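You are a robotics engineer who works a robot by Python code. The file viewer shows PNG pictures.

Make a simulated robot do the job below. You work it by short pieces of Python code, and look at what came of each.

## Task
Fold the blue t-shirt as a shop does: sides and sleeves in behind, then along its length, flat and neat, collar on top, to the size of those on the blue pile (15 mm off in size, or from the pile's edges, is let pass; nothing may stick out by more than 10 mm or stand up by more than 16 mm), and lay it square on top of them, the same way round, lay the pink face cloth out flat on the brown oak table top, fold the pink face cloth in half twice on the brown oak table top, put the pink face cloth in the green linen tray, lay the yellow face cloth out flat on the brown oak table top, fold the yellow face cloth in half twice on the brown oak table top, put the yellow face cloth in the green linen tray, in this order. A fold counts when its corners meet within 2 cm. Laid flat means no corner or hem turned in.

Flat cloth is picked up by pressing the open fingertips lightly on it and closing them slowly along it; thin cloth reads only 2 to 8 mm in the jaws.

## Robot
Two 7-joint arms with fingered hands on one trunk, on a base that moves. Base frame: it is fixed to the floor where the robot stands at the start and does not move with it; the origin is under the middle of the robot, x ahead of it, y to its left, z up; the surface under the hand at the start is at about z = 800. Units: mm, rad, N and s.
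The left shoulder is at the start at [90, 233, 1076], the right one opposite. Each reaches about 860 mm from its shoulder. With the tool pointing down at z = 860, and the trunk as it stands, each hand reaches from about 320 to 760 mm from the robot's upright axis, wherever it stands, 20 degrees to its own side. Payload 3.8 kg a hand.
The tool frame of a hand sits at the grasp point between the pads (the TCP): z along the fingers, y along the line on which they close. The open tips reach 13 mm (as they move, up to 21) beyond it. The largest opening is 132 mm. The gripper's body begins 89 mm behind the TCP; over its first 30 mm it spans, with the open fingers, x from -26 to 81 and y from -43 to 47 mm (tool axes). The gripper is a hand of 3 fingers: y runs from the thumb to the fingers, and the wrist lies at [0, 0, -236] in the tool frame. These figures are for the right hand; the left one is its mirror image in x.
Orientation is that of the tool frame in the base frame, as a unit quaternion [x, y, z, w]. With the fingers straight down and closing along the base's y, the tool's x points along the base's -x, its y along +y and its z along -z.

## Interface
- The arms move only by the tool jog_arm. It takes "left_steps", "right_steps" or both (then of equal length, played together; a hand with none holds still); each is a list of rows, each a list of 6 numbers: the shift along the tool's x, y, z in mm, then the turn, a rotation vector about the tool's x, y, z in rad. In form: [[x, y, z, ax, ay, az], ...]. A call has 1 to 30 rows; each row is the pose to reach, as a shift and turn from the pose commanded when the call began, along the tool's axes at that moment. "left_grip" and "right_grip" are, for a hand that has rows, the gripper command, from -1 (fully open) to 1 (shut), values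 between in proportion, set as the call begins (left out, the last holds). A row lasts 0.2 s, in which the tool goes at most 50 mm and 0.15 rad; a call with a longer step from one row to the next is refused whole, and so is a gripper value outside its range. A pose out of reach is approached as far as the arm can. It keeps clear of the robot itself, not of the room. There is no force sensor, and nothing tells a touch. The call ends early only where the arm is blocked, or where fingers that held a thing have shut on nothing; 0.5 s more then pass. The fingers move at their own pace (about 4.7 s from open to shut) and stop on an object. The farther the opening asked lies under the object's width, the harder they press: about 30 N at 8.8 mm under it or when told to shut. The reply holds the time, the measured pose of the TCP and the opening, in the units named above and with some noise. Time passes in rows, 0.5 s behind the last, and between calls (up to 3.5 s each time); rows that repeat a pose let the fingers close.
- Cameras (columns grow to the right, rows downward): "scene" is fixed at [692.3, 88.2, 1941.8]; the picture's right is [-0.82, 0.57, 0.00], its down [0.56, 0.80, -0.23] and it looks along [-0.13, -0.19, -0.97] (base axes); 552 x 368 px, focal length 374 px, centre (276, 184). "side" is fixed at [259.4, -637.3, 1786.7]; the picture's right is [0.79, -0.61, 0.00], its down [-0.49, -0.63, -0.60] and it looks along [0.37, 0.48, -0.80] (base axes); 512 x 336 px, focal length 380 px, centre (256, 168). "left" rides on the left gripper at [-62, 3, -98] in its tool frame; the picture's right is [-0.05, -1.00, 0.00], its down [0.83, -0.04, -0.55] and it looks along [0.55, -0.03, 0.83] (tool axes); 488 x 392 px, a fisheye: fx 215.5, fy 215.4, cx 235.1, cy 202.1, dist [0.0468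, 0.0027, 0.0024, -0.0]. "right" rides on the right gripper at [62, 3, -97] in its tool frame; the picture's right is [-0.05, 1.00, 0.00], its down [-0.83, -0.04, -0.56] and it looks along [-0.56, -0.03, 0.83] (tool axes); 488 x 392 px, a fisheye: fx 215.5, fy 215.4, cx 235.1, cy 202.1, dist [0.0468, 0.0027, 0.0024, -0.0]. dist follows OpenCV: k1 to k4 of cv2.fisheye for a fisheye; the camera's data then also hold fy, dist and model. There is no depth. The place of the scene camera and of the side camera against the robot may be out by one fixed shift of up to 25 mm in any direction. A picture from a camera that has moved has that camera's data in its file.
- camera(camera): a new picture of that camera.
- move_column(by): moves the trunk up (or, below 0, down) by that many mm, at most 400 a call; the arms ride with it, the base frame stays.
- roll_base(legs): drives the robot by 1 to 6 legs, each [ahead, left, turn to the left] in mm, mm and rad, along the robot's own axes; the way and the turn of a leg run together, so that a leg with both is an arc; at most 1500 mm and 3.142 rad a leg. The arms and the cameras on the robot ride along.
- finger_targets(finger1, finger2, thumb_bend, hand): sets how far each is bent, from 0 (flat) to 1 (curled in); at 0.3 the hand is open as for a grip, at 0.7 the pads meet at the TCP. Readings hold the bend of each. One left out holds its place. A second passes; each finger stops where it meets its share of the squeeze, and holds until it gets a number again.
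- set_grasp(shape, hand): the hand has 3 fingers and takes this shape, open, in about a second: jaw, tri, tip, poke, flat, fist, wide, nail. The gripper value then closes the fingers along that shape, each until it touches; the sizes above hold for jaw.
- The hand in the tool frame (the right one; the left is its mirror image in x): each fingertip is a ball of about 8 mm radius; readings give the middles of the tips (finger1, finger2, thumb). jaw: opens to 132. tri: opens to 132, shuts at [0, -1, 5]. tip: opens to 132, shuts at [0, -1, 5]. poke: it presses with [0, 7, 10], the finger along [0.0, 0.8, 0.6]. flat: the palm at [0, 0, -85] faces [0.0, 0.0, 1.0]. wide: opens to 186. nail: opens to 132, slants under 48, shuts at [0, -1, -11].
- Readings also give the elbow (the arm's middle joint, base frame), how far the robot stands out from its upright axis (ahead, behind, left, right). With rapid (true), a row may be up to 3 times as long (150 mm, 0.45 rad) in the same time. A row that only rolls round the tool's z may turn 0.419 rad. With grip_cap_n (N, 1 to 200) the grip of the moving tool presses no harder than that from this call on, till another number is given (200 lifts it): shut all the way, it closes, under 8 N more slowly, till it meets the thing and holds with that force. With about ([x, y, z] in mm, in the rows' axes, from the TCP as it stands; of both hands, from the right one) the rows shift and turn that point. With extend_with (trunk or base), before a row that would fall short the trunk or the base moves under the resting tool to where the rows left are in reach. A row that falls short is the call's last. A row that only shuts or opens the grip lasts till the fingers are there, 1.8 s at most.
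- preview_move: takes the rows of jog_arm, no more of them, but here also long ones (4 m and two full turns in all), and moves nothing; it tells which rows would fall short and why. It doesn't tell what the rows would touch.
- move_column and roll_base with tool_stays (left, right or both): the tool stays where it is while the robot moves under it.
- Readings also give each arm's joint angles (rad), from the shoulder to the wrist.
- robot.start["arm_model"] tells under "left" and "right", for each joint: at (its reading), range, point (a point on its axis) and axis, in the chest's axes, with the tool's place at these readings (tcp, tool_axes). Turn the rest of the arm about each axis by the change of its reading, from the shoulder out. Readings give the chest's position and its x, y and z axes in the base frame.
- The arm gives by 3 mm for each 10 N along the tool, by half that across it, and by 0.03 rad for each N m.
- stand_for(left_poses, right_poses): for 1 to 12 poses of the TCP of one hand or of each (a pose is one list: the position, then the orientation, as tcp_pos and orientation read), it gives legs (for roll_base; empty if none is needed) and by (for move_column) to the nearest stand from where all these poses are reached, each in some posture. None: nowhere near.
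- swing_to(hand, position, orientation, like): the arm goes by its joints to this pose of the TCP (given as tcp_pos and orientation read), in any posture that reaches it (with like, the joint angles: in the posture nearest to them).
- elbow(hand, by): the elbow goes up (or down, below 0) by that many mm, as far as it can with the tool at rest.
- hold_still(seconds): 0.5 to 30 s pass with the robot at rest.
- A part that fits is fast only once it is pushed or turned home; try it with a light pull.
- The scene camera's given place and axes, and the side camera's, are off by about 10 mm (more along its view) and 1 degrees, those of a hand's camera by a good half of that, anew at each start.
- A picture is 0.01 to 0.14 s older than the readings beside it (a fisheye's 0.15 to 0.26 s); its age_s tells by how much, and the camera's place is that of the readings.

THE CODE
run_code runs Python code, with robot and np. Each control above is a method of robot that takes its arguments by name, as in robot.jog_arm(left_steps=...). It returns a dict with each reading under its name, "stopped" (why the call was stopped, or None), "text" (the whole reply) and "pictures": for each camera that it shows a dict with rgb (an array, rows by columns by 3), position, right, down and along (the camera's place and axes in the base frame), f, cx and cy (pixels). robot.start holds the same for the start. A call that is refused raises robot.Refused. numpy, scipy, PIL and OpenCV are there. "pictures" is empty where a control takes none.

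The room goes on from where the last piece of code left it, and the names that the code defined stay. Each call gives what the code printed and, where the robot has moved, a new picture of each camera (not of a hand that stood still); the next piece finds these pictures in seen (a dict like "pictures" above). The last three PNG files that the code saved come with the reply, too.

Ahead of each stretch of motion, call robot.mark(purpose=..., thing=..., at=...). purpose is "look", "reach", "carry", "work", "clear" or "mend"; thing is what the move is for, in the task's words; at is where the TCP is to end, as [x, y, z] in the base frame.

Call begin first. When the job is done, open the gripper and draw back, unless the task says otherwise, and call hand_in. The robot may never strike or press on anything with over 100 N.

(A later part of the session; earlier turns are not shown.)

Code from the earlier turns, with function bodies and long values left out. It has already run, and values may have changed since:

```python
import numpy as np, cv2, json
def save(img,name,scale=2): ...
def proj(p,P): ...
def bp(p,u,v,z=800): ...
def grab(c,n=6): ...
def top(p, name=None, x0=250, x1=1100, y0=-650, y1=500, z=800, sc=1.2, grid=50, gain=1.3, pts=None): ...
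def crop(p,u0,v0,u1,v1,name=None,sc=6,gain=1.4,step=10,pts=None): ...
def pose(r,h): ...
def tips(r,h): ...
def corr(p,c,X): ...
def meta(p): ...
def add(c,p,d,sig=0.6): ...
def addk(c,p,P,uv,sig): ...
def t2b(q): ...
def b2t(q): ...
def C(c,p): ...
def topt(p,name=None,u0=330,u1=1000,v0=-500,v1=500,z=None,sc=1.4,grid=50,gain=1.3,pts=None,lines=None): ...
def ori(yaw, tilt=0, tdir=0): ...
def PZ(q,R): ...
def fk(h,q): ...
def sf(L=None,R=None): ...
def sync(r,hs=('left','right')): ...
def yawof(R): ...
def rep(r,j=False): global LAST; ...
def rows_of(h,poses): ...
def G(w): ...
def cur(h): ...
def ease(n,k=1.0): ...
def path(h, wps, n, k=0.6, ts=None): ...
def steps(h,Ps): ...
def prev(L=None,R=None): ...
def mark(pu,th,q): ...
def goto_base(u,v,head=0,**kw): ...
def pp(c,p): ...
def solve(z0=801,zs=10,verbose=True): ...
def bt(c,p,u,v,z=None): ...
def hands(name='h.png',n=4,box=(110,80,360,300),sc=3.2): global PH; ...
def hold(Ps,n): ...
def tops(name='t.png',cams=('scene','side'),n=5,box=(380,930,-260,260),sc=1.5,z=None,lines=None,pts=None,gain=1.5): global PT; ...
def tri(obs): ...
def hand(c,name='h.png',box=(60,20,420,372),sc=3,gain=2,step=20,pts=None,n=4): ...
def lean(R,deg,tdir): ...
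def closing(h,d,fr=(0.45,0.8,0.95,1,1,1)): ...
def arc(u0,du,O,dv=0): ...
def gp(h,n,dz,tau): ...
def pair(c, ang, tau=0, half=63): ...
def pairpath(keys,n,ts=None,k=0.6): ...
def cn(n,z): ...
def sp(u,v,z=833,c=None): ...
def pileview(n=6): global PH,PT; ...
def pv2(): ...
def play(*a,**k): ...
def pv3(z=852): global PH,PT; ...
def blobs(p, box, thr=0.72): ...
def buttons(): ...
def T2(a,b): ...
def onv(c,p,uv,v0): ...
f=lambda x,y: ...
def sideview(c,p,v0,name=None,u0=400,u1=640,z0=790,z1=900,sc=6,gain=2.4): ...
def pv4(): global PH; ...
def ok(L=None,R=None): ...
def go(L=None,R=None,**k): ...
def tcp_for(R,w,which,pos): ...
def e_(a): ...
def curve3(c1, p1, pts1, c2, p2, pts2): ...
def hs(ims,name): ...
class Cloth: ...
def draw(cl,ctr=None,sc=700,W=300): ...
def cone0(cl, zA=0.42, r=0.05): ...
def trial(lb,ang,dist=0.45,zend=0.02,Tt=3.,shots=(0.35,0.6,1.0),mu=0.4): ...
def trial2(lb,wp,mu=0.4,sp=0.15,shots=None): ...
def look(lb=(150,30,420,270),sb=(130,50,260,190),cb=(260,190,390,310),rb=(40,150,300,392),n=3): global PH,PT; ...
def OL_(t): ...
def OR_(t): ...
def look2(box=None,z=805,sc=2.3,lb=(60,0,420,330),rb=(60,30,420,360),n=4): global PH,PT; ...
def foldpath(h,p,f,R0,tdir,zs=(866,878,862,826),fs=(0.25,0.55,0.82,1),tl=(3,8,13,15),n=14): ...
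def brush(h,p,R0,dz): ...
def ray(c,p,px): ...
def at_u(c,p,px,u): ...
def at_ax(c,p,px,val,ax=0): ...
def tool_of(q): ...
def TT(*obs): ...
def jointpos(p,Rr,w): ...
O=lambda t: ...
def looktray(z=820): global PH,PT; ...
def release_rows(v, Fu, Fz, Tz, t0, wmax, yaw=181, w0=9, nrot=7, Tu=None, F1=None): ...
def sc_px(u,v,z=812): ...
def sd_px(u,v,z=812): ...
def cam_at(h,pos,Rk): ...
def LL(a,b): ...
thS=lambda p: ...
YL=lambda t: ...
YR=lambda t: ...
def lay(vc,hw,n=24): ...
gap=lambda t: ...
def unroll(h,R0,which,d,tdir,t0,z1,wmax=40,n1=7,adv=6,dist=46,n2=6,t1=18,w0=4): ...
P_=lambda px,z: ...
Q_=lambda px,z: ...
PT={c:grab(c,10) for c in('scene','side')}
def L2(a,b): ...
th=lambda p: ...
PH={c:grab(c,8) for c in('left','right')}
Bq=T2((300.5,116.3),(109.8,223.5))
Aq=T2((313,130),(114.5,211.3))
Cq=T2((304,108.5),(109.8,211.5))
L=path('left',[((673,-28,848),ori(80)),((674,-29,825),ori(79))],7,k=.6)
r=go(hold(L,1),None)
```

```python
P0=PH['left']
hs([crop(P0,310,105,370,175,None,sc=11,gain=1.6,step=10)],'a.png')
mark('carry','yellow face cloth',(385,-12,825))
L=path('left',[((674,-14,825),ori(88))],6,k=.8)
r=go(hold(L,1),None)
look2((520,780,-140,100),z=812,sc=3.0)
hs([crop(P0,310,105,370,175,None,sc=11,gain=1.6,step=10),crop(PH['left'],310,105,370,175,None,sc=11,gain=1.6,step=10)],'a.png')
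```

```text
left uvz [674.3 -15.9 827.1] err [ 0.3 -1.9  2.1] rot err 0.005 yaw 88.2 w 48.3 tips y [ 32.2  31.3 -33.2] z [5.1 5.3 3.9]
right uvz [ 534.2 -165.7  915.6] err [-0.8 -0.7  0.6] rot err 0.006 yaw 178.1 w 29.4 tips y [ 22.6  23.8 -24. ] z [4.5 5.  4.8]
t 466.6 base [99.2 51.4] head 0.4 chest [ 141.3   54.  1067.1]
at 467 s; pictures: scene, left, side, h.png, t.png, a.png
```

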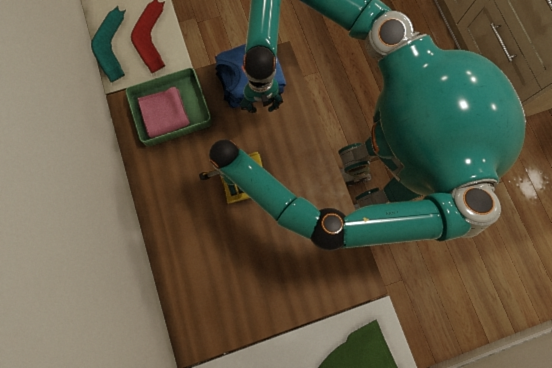

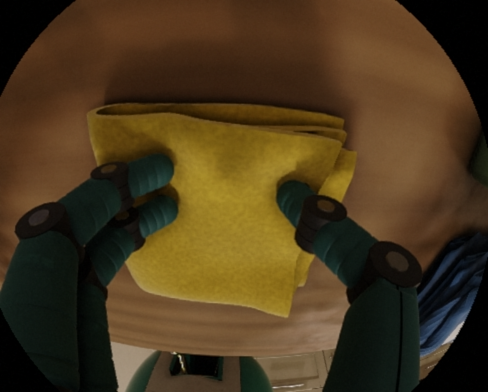

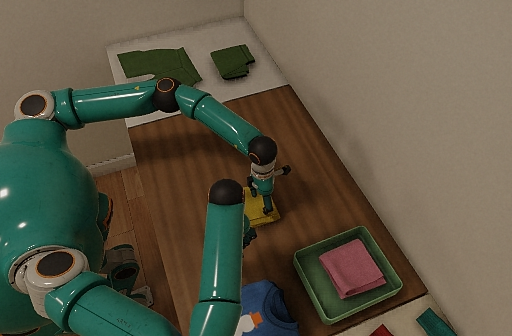

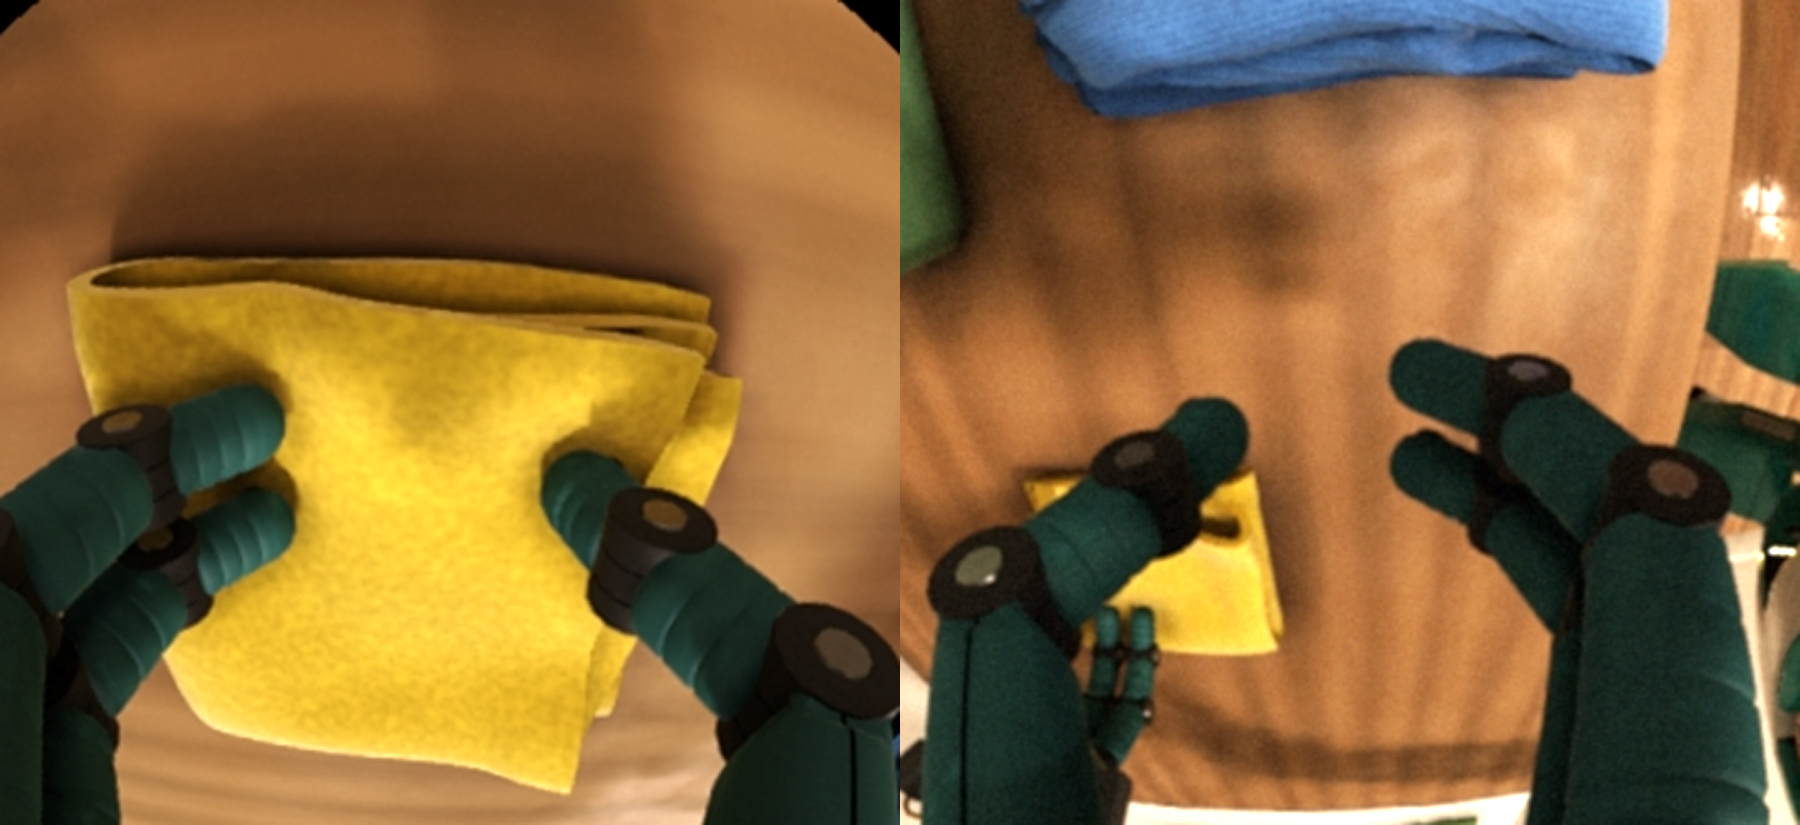

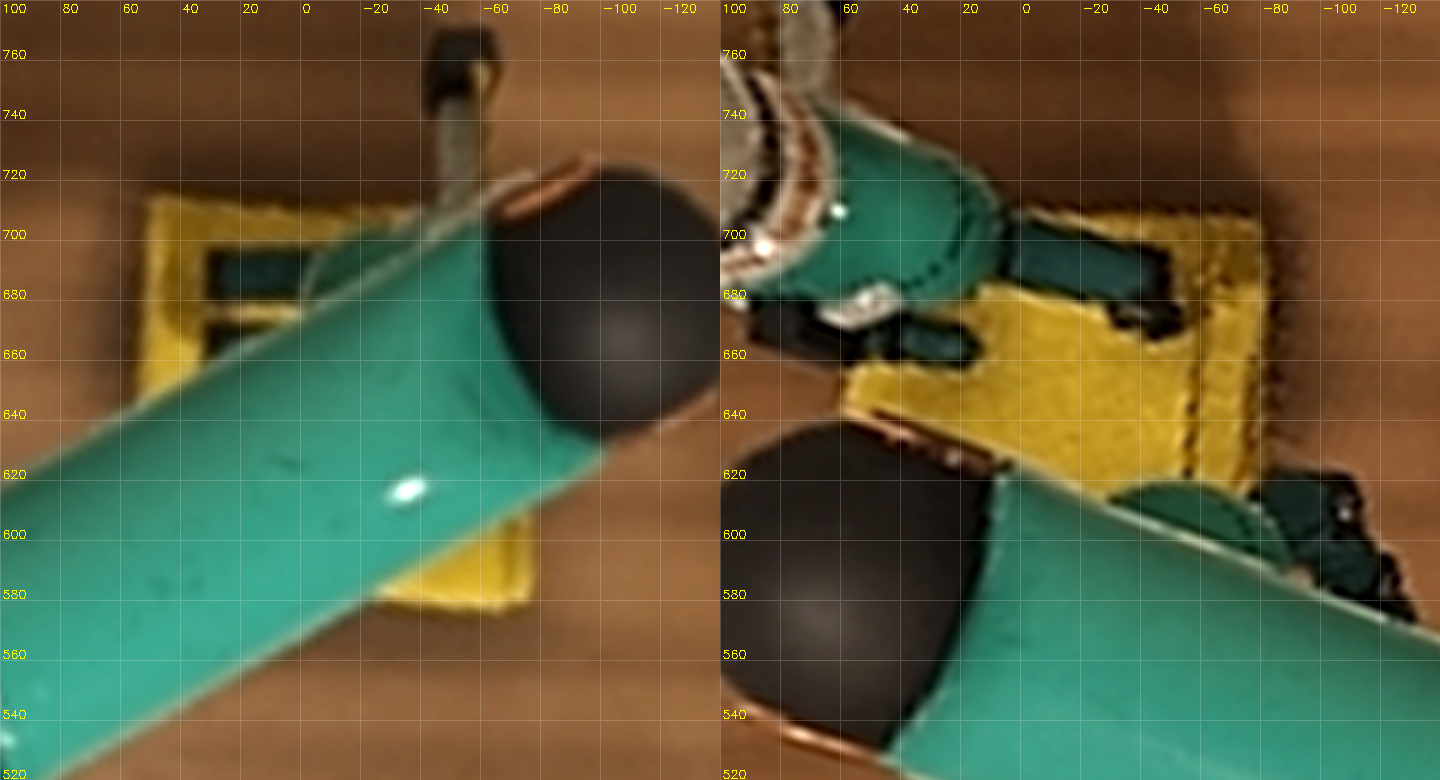

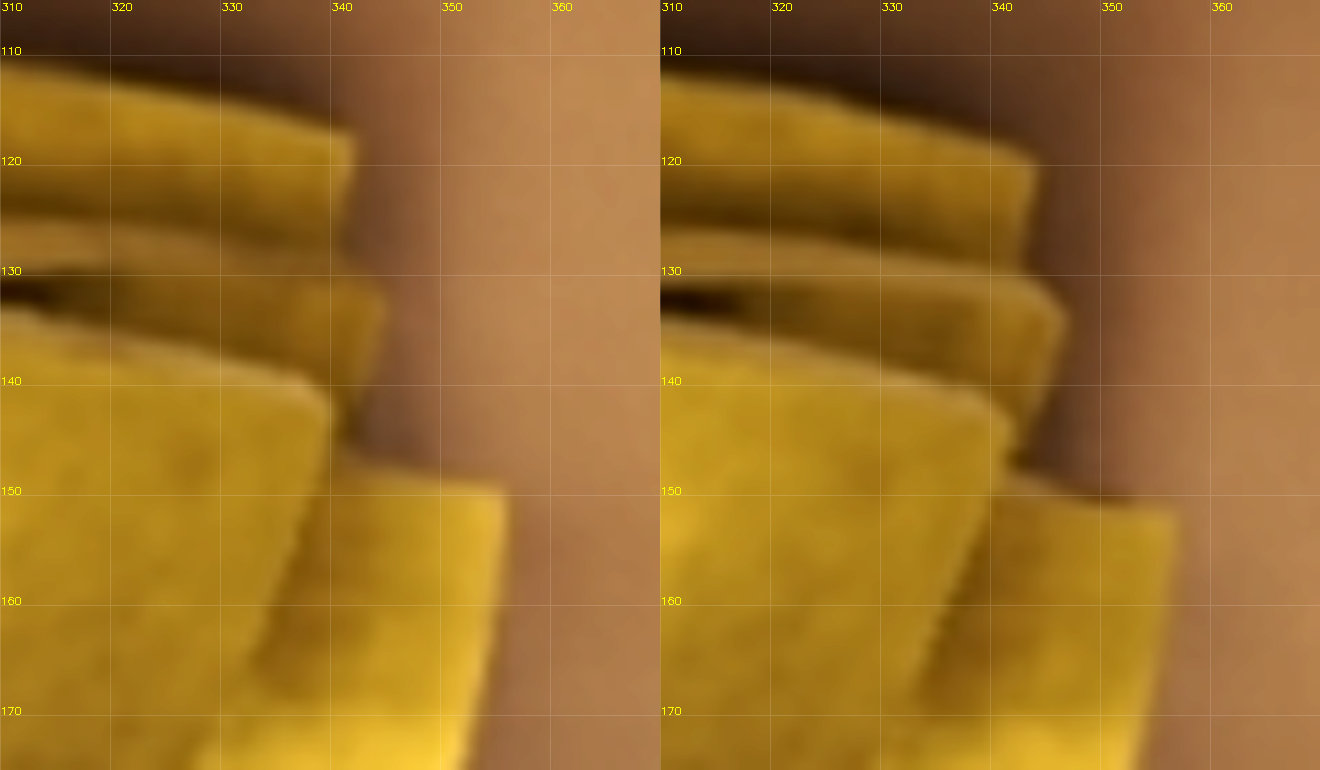

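```python
r=goto_base(-190,58)
look2((260,520,-130,130),z=805,sc=3.0)
```

```text
left uvz [383.4 -10.6 827.2] err [0. 0. 0.] rot err 0.000 yaw 87.8 w 48.3 tips y [ 32.2  31.3 -33.2] z [5.1 5.3 3.9]
   q [2.12, 0.36, -1.48, 0.99, -1.43, 1.47, -0.54] elbow [ 217.   234.6 1091. ]
right uvz [ 242.8 -160.1  915.8] err [0. 0. 0.] rot err 0.000 yaw 177.6 w 29.4 tips y [ 22.6  23.8 -24. ] z [4.5 5.  4.8]
   q [1.81, 1.4, -1.02, 2.12, 1.78, -1.67, -1.93] elbow [ 100.5 -421.5 1114. ]
t 477.5 base [-191.3   61.6] head -0.4 chest [-149.1   62.2 1066.7]
at 478 s; pictures: scene, right, left, side, h.png, t.png
```

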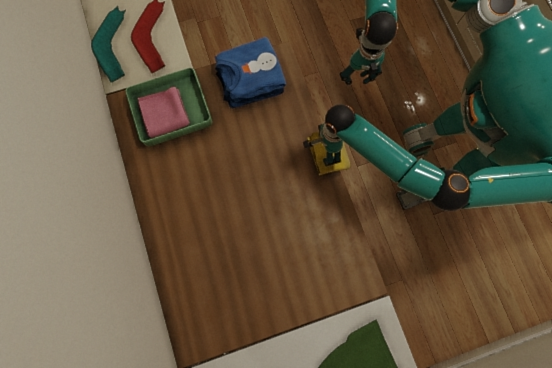

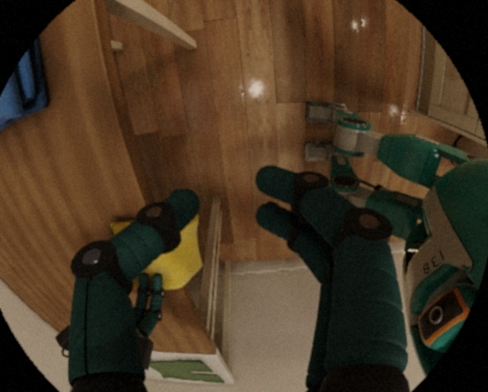

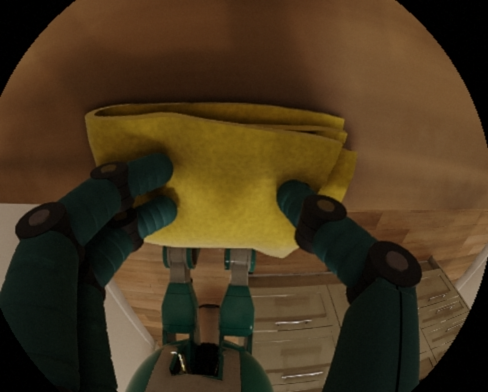

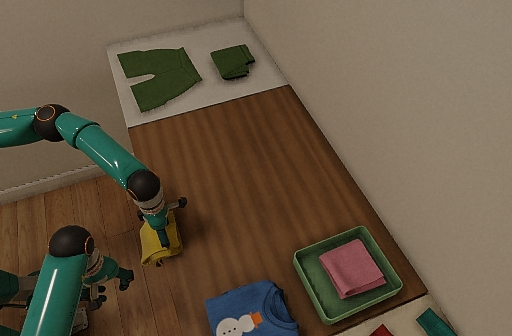

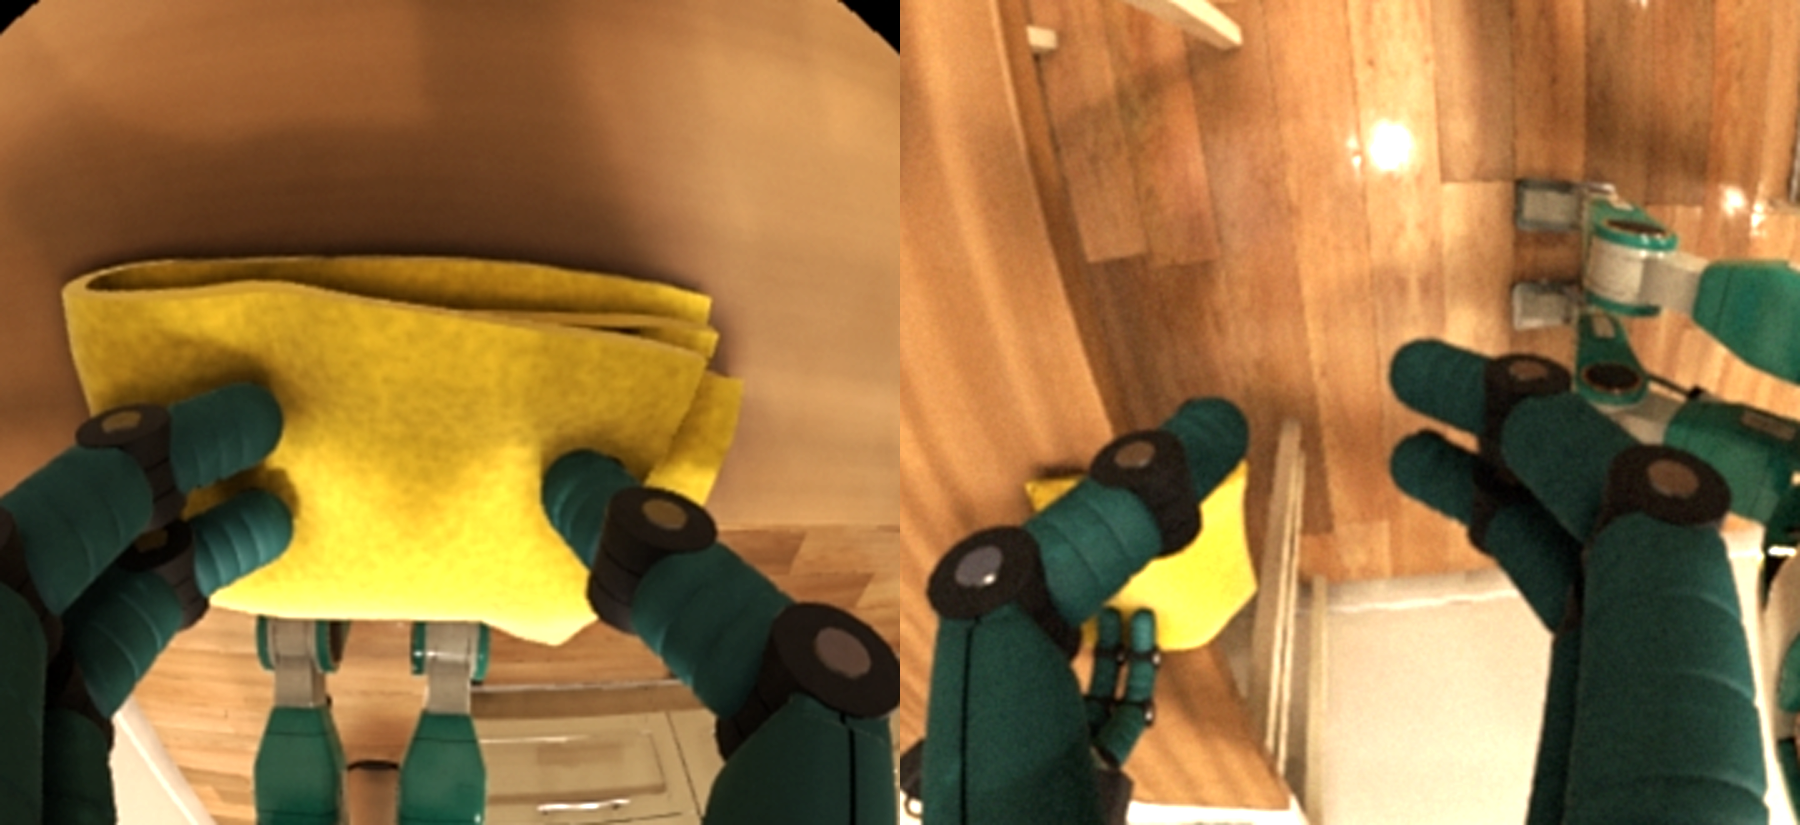

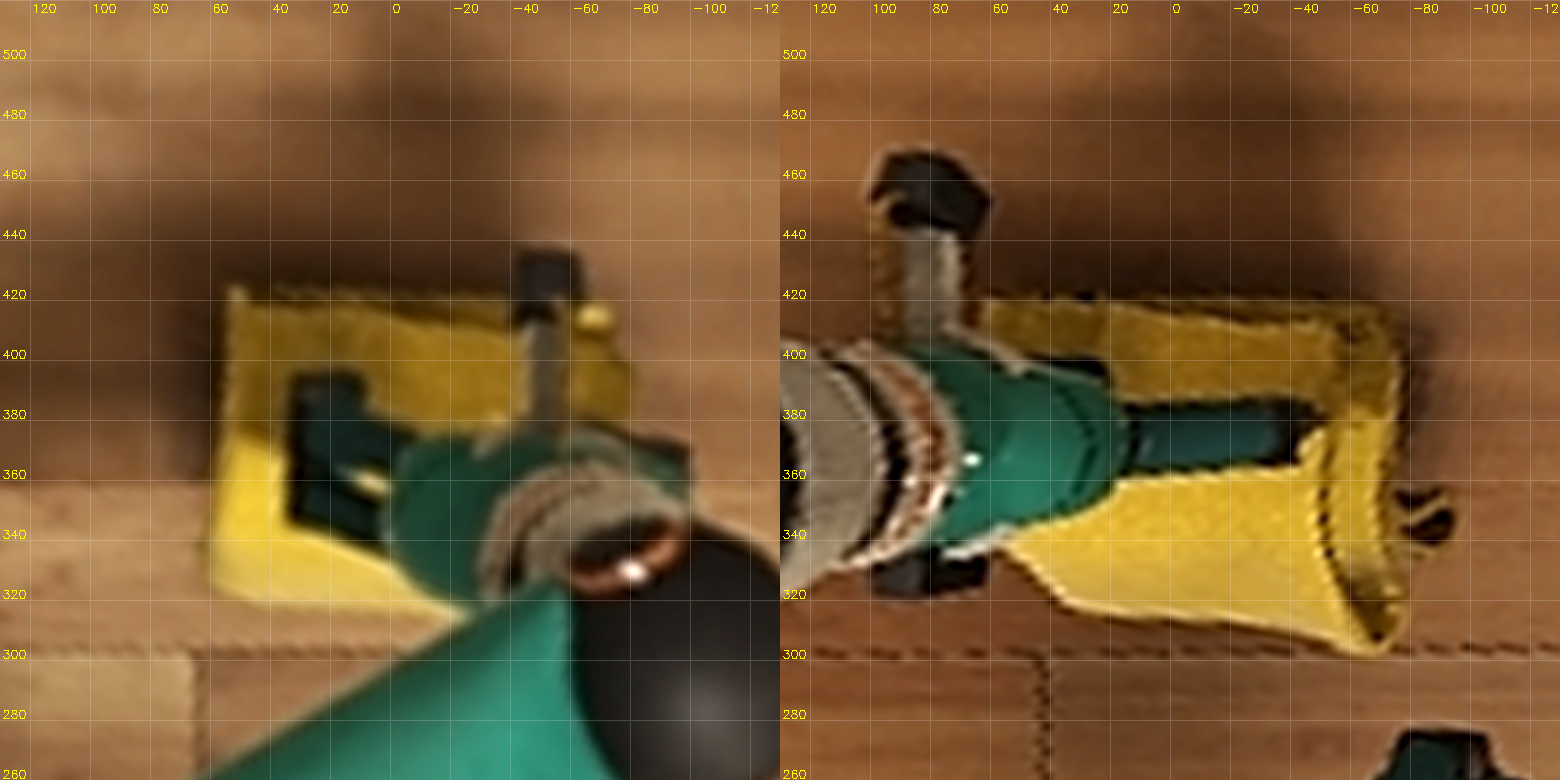

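```python
V=-10
R=path('right',[((275,-92,885),ori(180,13,0)),((275,-28,838),ori(180,36,0)),((278,V,815),ori(180,56,0)),((282,V,805),ori(180,75,0))],15,k=.45)
print(steps('right',R),ok(None,R))
if ok(None,R):
    mark('reach','yellow face cloth',(348,V,792.5))
    r=go(None,R,wr=80)
    look2((260,520,-130,130),z=805,sc=3.0)
```

```text
(np.float64(26.003670956015103), 0.13054199001978123) True
left uvz [383.4 -10.7 828. ] err [ 0.  -0.1  0.8] rot err 0.002 yaw 87.8 w 48.1 tips y [ 32.2  31.3 -33.2] z [5.1 5.3 3.9]
right uvz [282.1  -9.7 804.9] err [ 0.1  0.3 -0.1] rot err 0.005 yaw 179.9 w 79.2 tips y [ 47.9  48.4 -48.5] z [5.  4.9 4.5]
t 481.0 base [-191.3   61.6] head -0.4 chest [-148.9   62.4 1066.2]
at 481 s; pictures: scene, right, side, h.png, t.png
```

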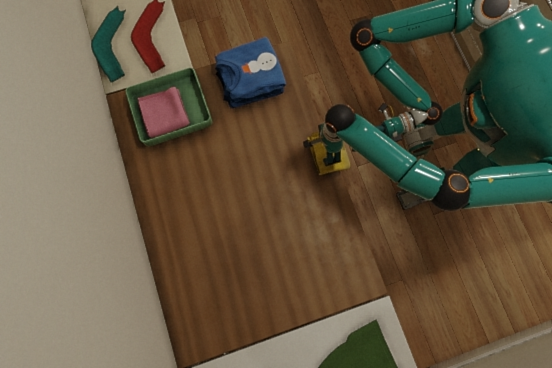

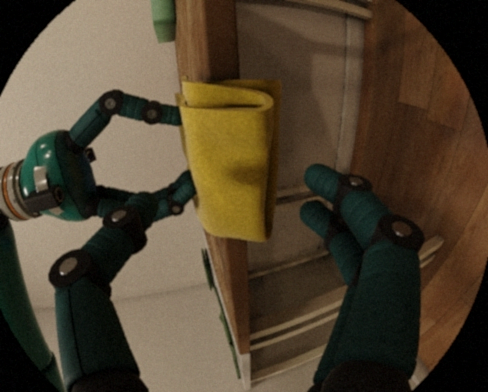

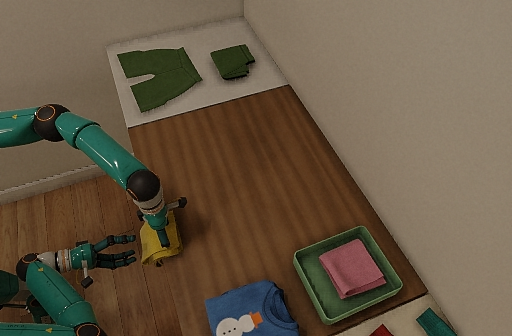

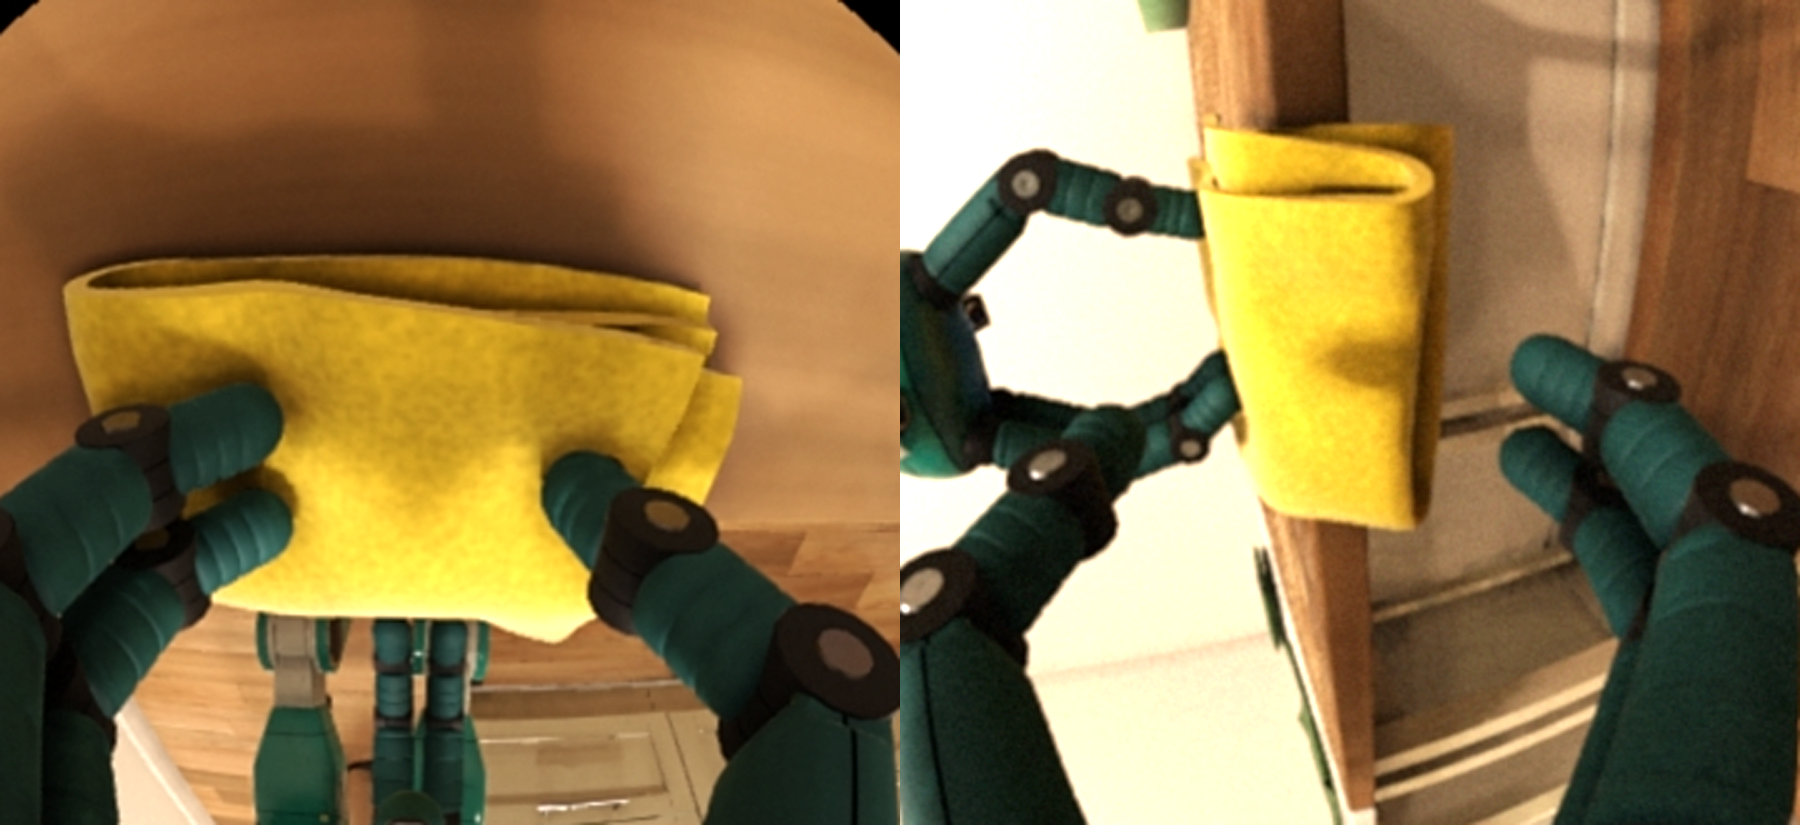

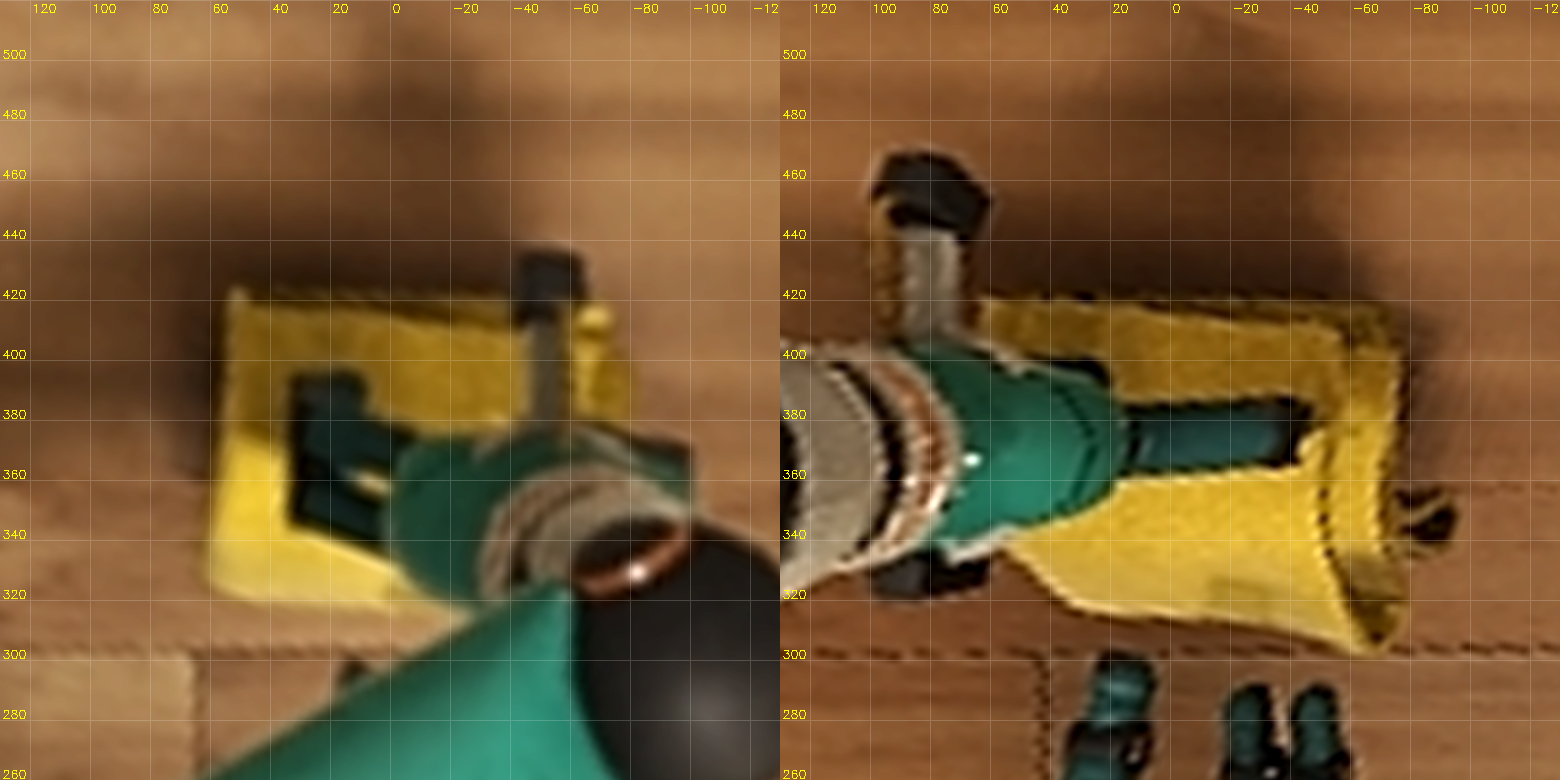

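```python
ps=proj(C('side',PT['side']),t2b([345,-93,805.]));print(ps)
print('lower right',TT(('right',(280.8,80.8)),('side',tuple(ps))))
for u in(320,330,340,350):
    print(u,[at_ax('right',PH['right'],*p,0,u).round(0) if 1 else 0 for p in((280.8,80.8),(277,160),(272,238))]) if False else None
hs([crop(PH['right'],160,60,320,260,None,sc=4.5,gain=2,step=10),crop(PT['side'],120,220,200,285,None,sc=12,gain=1.7,step=10)],'a.png')
```

```text
[159.1 266.4]
lower right [339.  -66.9 748.2]
at 481 s; pictures: a.png
```

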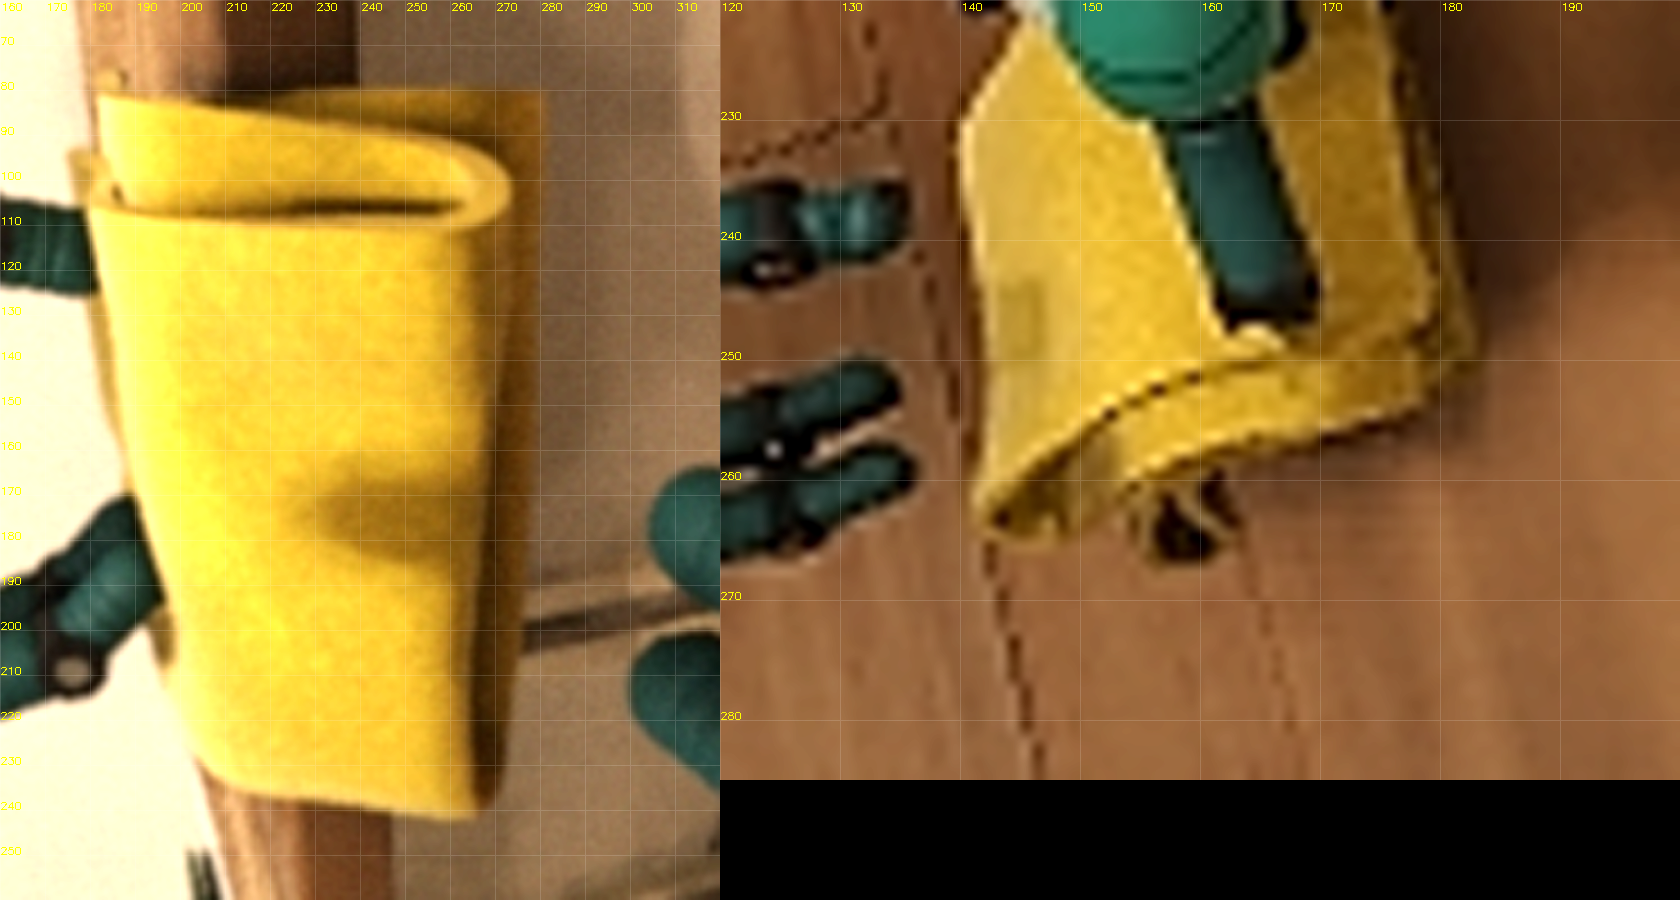

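```python
for u in(315,325,335,345):
    print(u,[at_ax('right',PH['right'],p,u,0).round(0) for p in((281,81),(280,130),(277.5,170),(276,200),(270,238))])
print('upper tube right end',TT(('right',(273,103)),('side',(143,265))))
print('table edge',[at_ax('right',PH['right'],p,355,0).round(0) for p in((238,70),(209,70),(246,250))])
Rr=ori(180,75,0)
for w in(80,90):
  for T in((348,V,792.5),(348,V,786)):
    print(w,T,'F',(np.array(T)+b2t(Rr.apply([0,w/2+8,5]))).round(1),'T',(np.array(T)+b2t(Rr.apply([0,-w/2-9,4]))).round(1))
```

```text
315 [array([315., -68., 760.]), array([315., -37., 760.]), array([315.,  -8., 761.]), array([315.,  18., 761.]), array([315.,  56., 765.])]
325 [array([325., -68., 755.]), array([325., -34., 755.]), array([325.,  -3., 756.]), array([325.,  25., 756.]), array([325.,  66., 760.])]
335 [array([335., -67., 750.]), array([335., -31., 750.]), array([335.,   3., 751.]), array([335.,  32., 751.]), array([335.,  77., 755.])]
345 [array([345., -67., 745.]), array([345., -28., 745.]), array([345.,   8., 746.]), array([345.,  39., 746.]), array([345.,  87., 751.])]
upper tube right end [300.6 -56.9 772. ]
table edge [array([355., -76., 775.]), array([355., -78., 797.]), array([355., 107., 775.])]
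80 (348, -10, 792.5) F [340.4 -10.  744.8] T [364.5 -10.  838.8]
80 (348, -10, 786) F [340.4 -10.  738.3] T [364.5 -10.  832.3]
90 (348, -10, 792.5) F [339.1 -10.  740. ] T [365.8 -10.  843.6]
90 (348, -10, 786) F [339.1 -10.  733.5] T [365.8 -10.  837.1]
at 481 s; pictures: none, as the robot has not moved
```

```python
R=path('right',[((296,V,791.5),None),((354,V,790),None)],8,k=.5)
r=go(None,R,wr=90)
look2((260,520,-130,130),z=805,sc=3.0)
```

```text
left uvz [383.4 -10.7 827.9] err [ 0.  -0.1  0.7] rot err 0.002 yaw 87.8 w 46.9 tips y [ 32.3  32.2 -33.2] z [5.9 6.3 3.9]
right uvz [353.7 -10.5 789.7] err [-0.3 -0.5 -0.3] rot err 0.005 yaw 179.9 w 88.7 tips y [ 53.8  52.8 -53.7] z [5.1 5.  3.9]
t 483.7 base [-191.3   61.6] head -0.4 chest [-149.    62.3 1066.2]
at 484 s; pictures: scene, right, side, h.png, t.png
```

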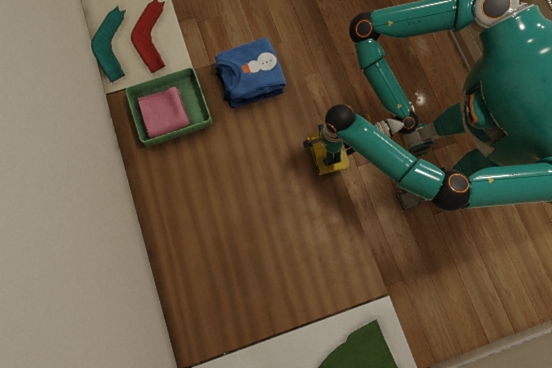

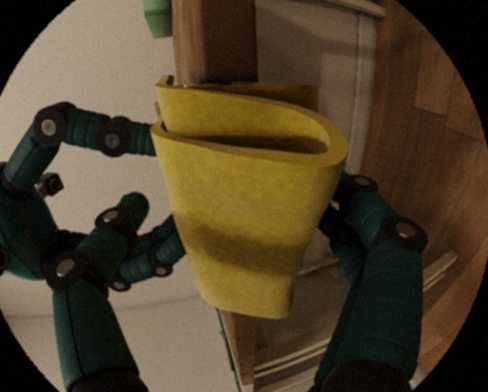

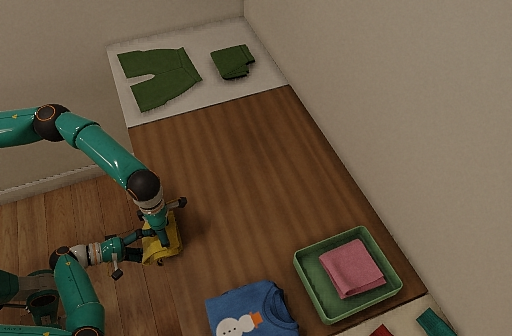

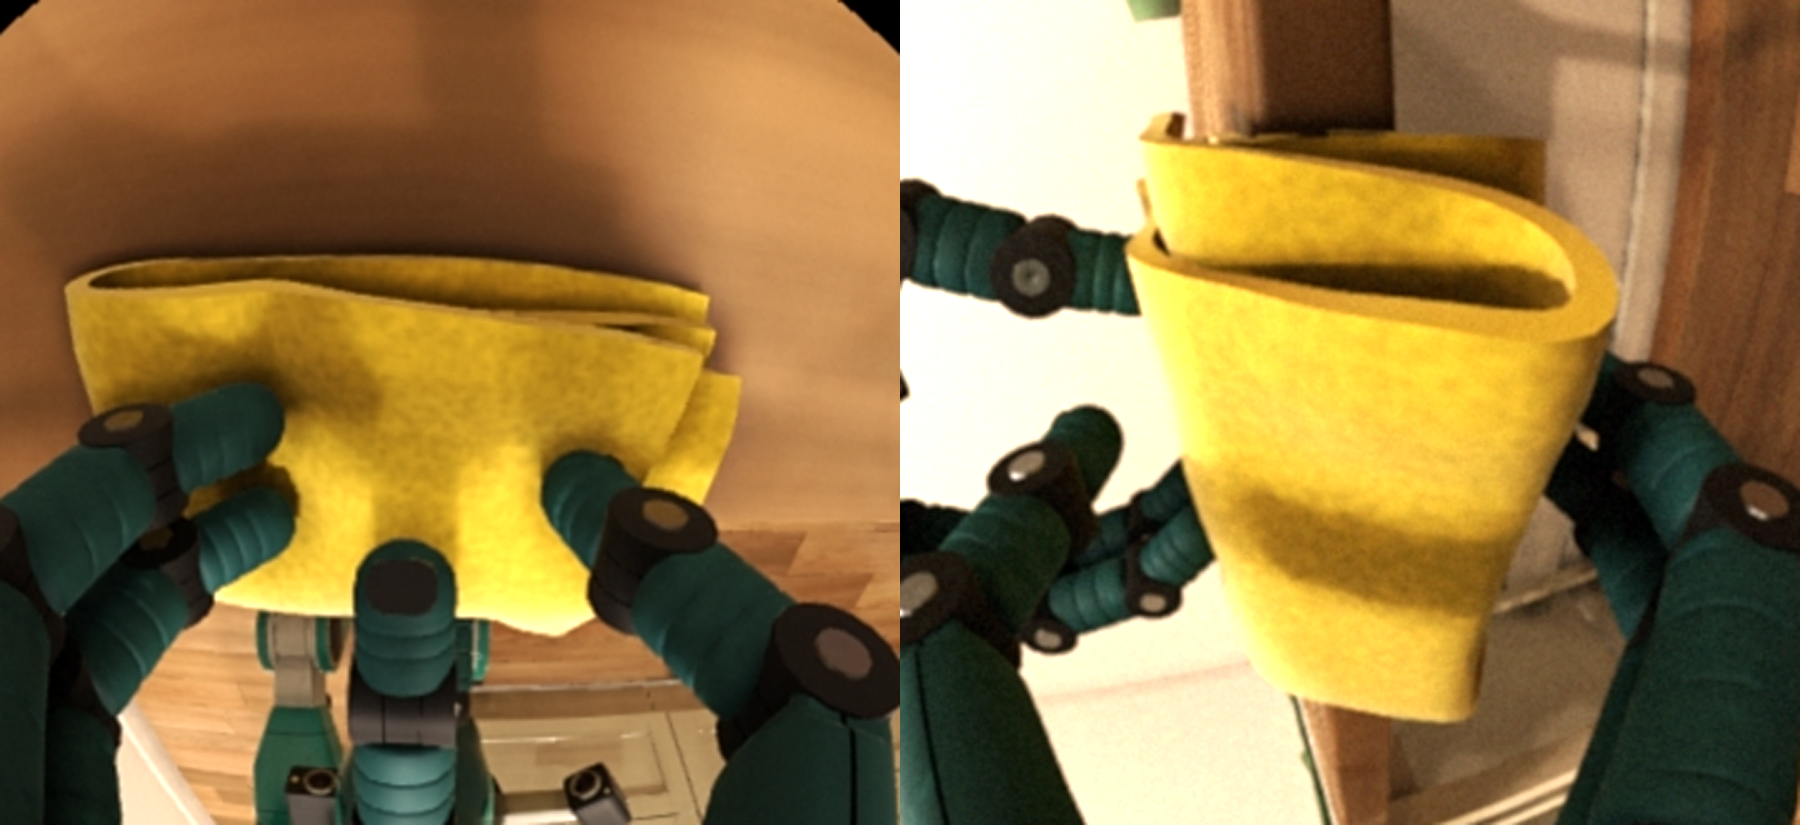

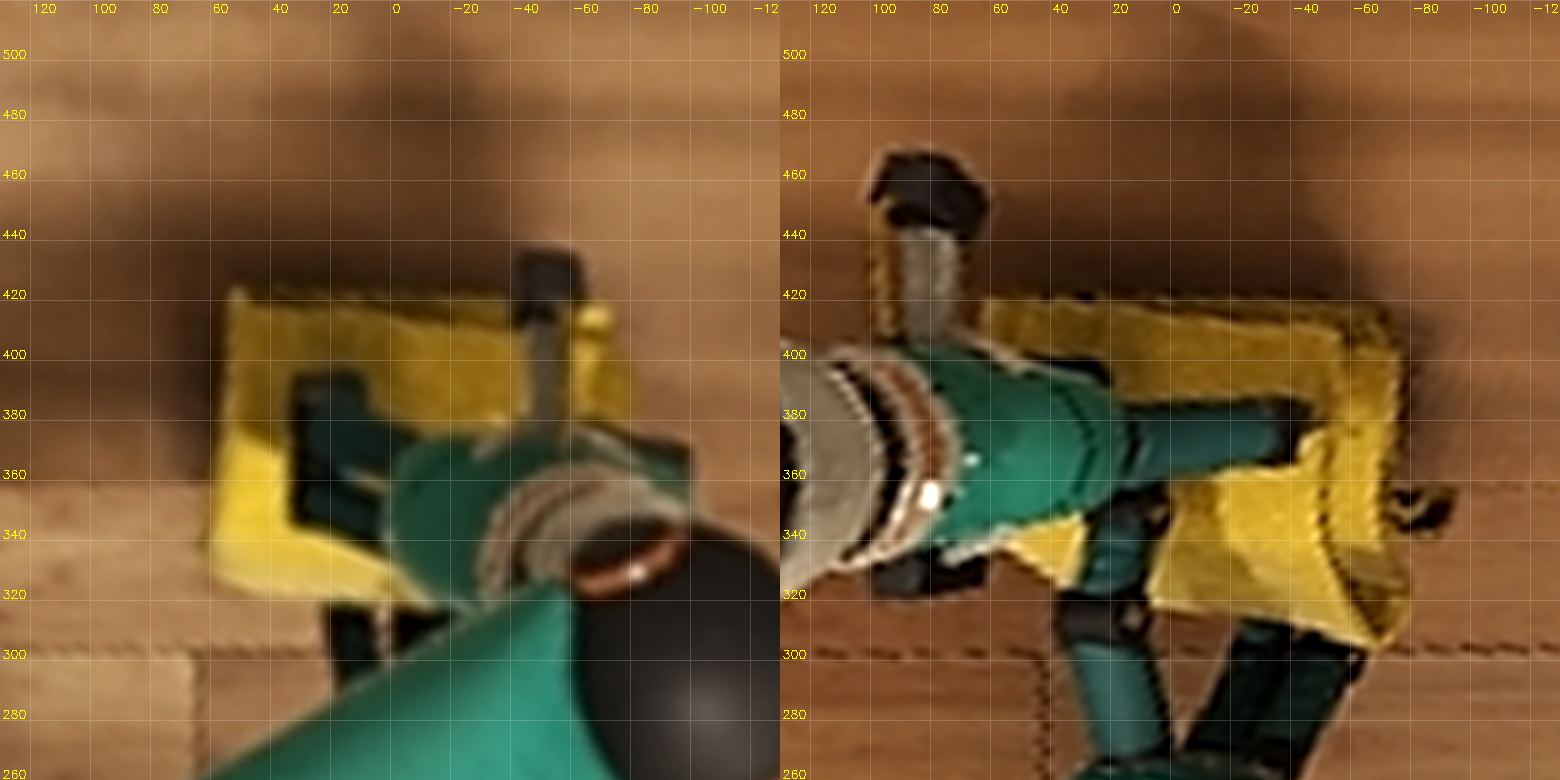

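```python
print([at_ax('right',PH['right'],(318,86),u,0).round(0) for u in(325,335,340,345)])
print('table edge',[at_ax('right',PH['right'],p,775,2).round(0) for p in((257,60),(256,20),(254,330))])
fr=(.09,.18,.27,.37,.47,.58,.68,.78,.87,.94,.98,1,1,1,1,1)
R=closing('right',(337-354,0,808.5-790),fr=fr)
print(ok(None,R))
```

```text
[array([325., -70., 761.]), array([335., -69., 754.]), array([340., -69., 751.]), array([345., -69., 747.])]
table edge [array([347., -79., 775.]), array([346., -95., 775.]), array([353., 156., 775.])]
True
at 484 s; pictures: scene, side
```

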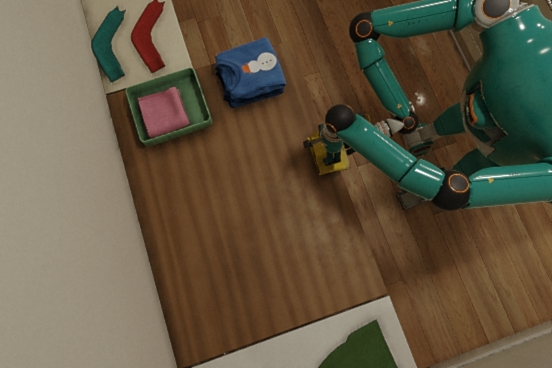

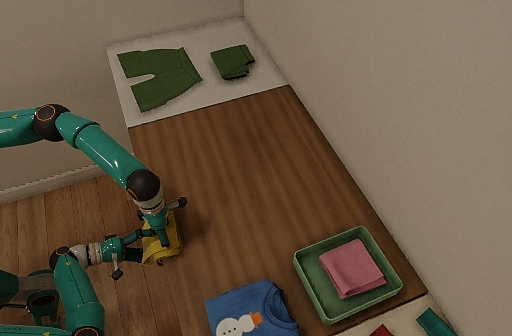

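```python
r=go(None,R,wr=0,grip_cap_n=12)
print(r['right_fingertips'])
look2((260,520,-130,130),z=805,sc=3.0)
```

```text
left uvz [383.6 -10.6 827.8] err [ 0.2 -0.   0.6] rot err 0.002 yaw 87.8 w 48.3 tips y [ 31.6  32.4 -33.2] z [4.3 4.5 3.9]
right uvz [335.8 -10.1 807.5] err [-1.2 -0.1 -1. ] rot err 0.007 yaw -179.8 w 6.5 tips y [  9.    8.2 -22.1] z [6.3 7.1 5.6]
t 487.7 base [-191.3   61.6] head -0.4 chest [-148.9   62.3 1066.2]
[[12.5, 9.0, 6.3], [-11.5, 8.2, 7.1], [0.3, -22.1, 5.6]]
at 488 s; pictures: scene, right, side, h.png, t.png
```

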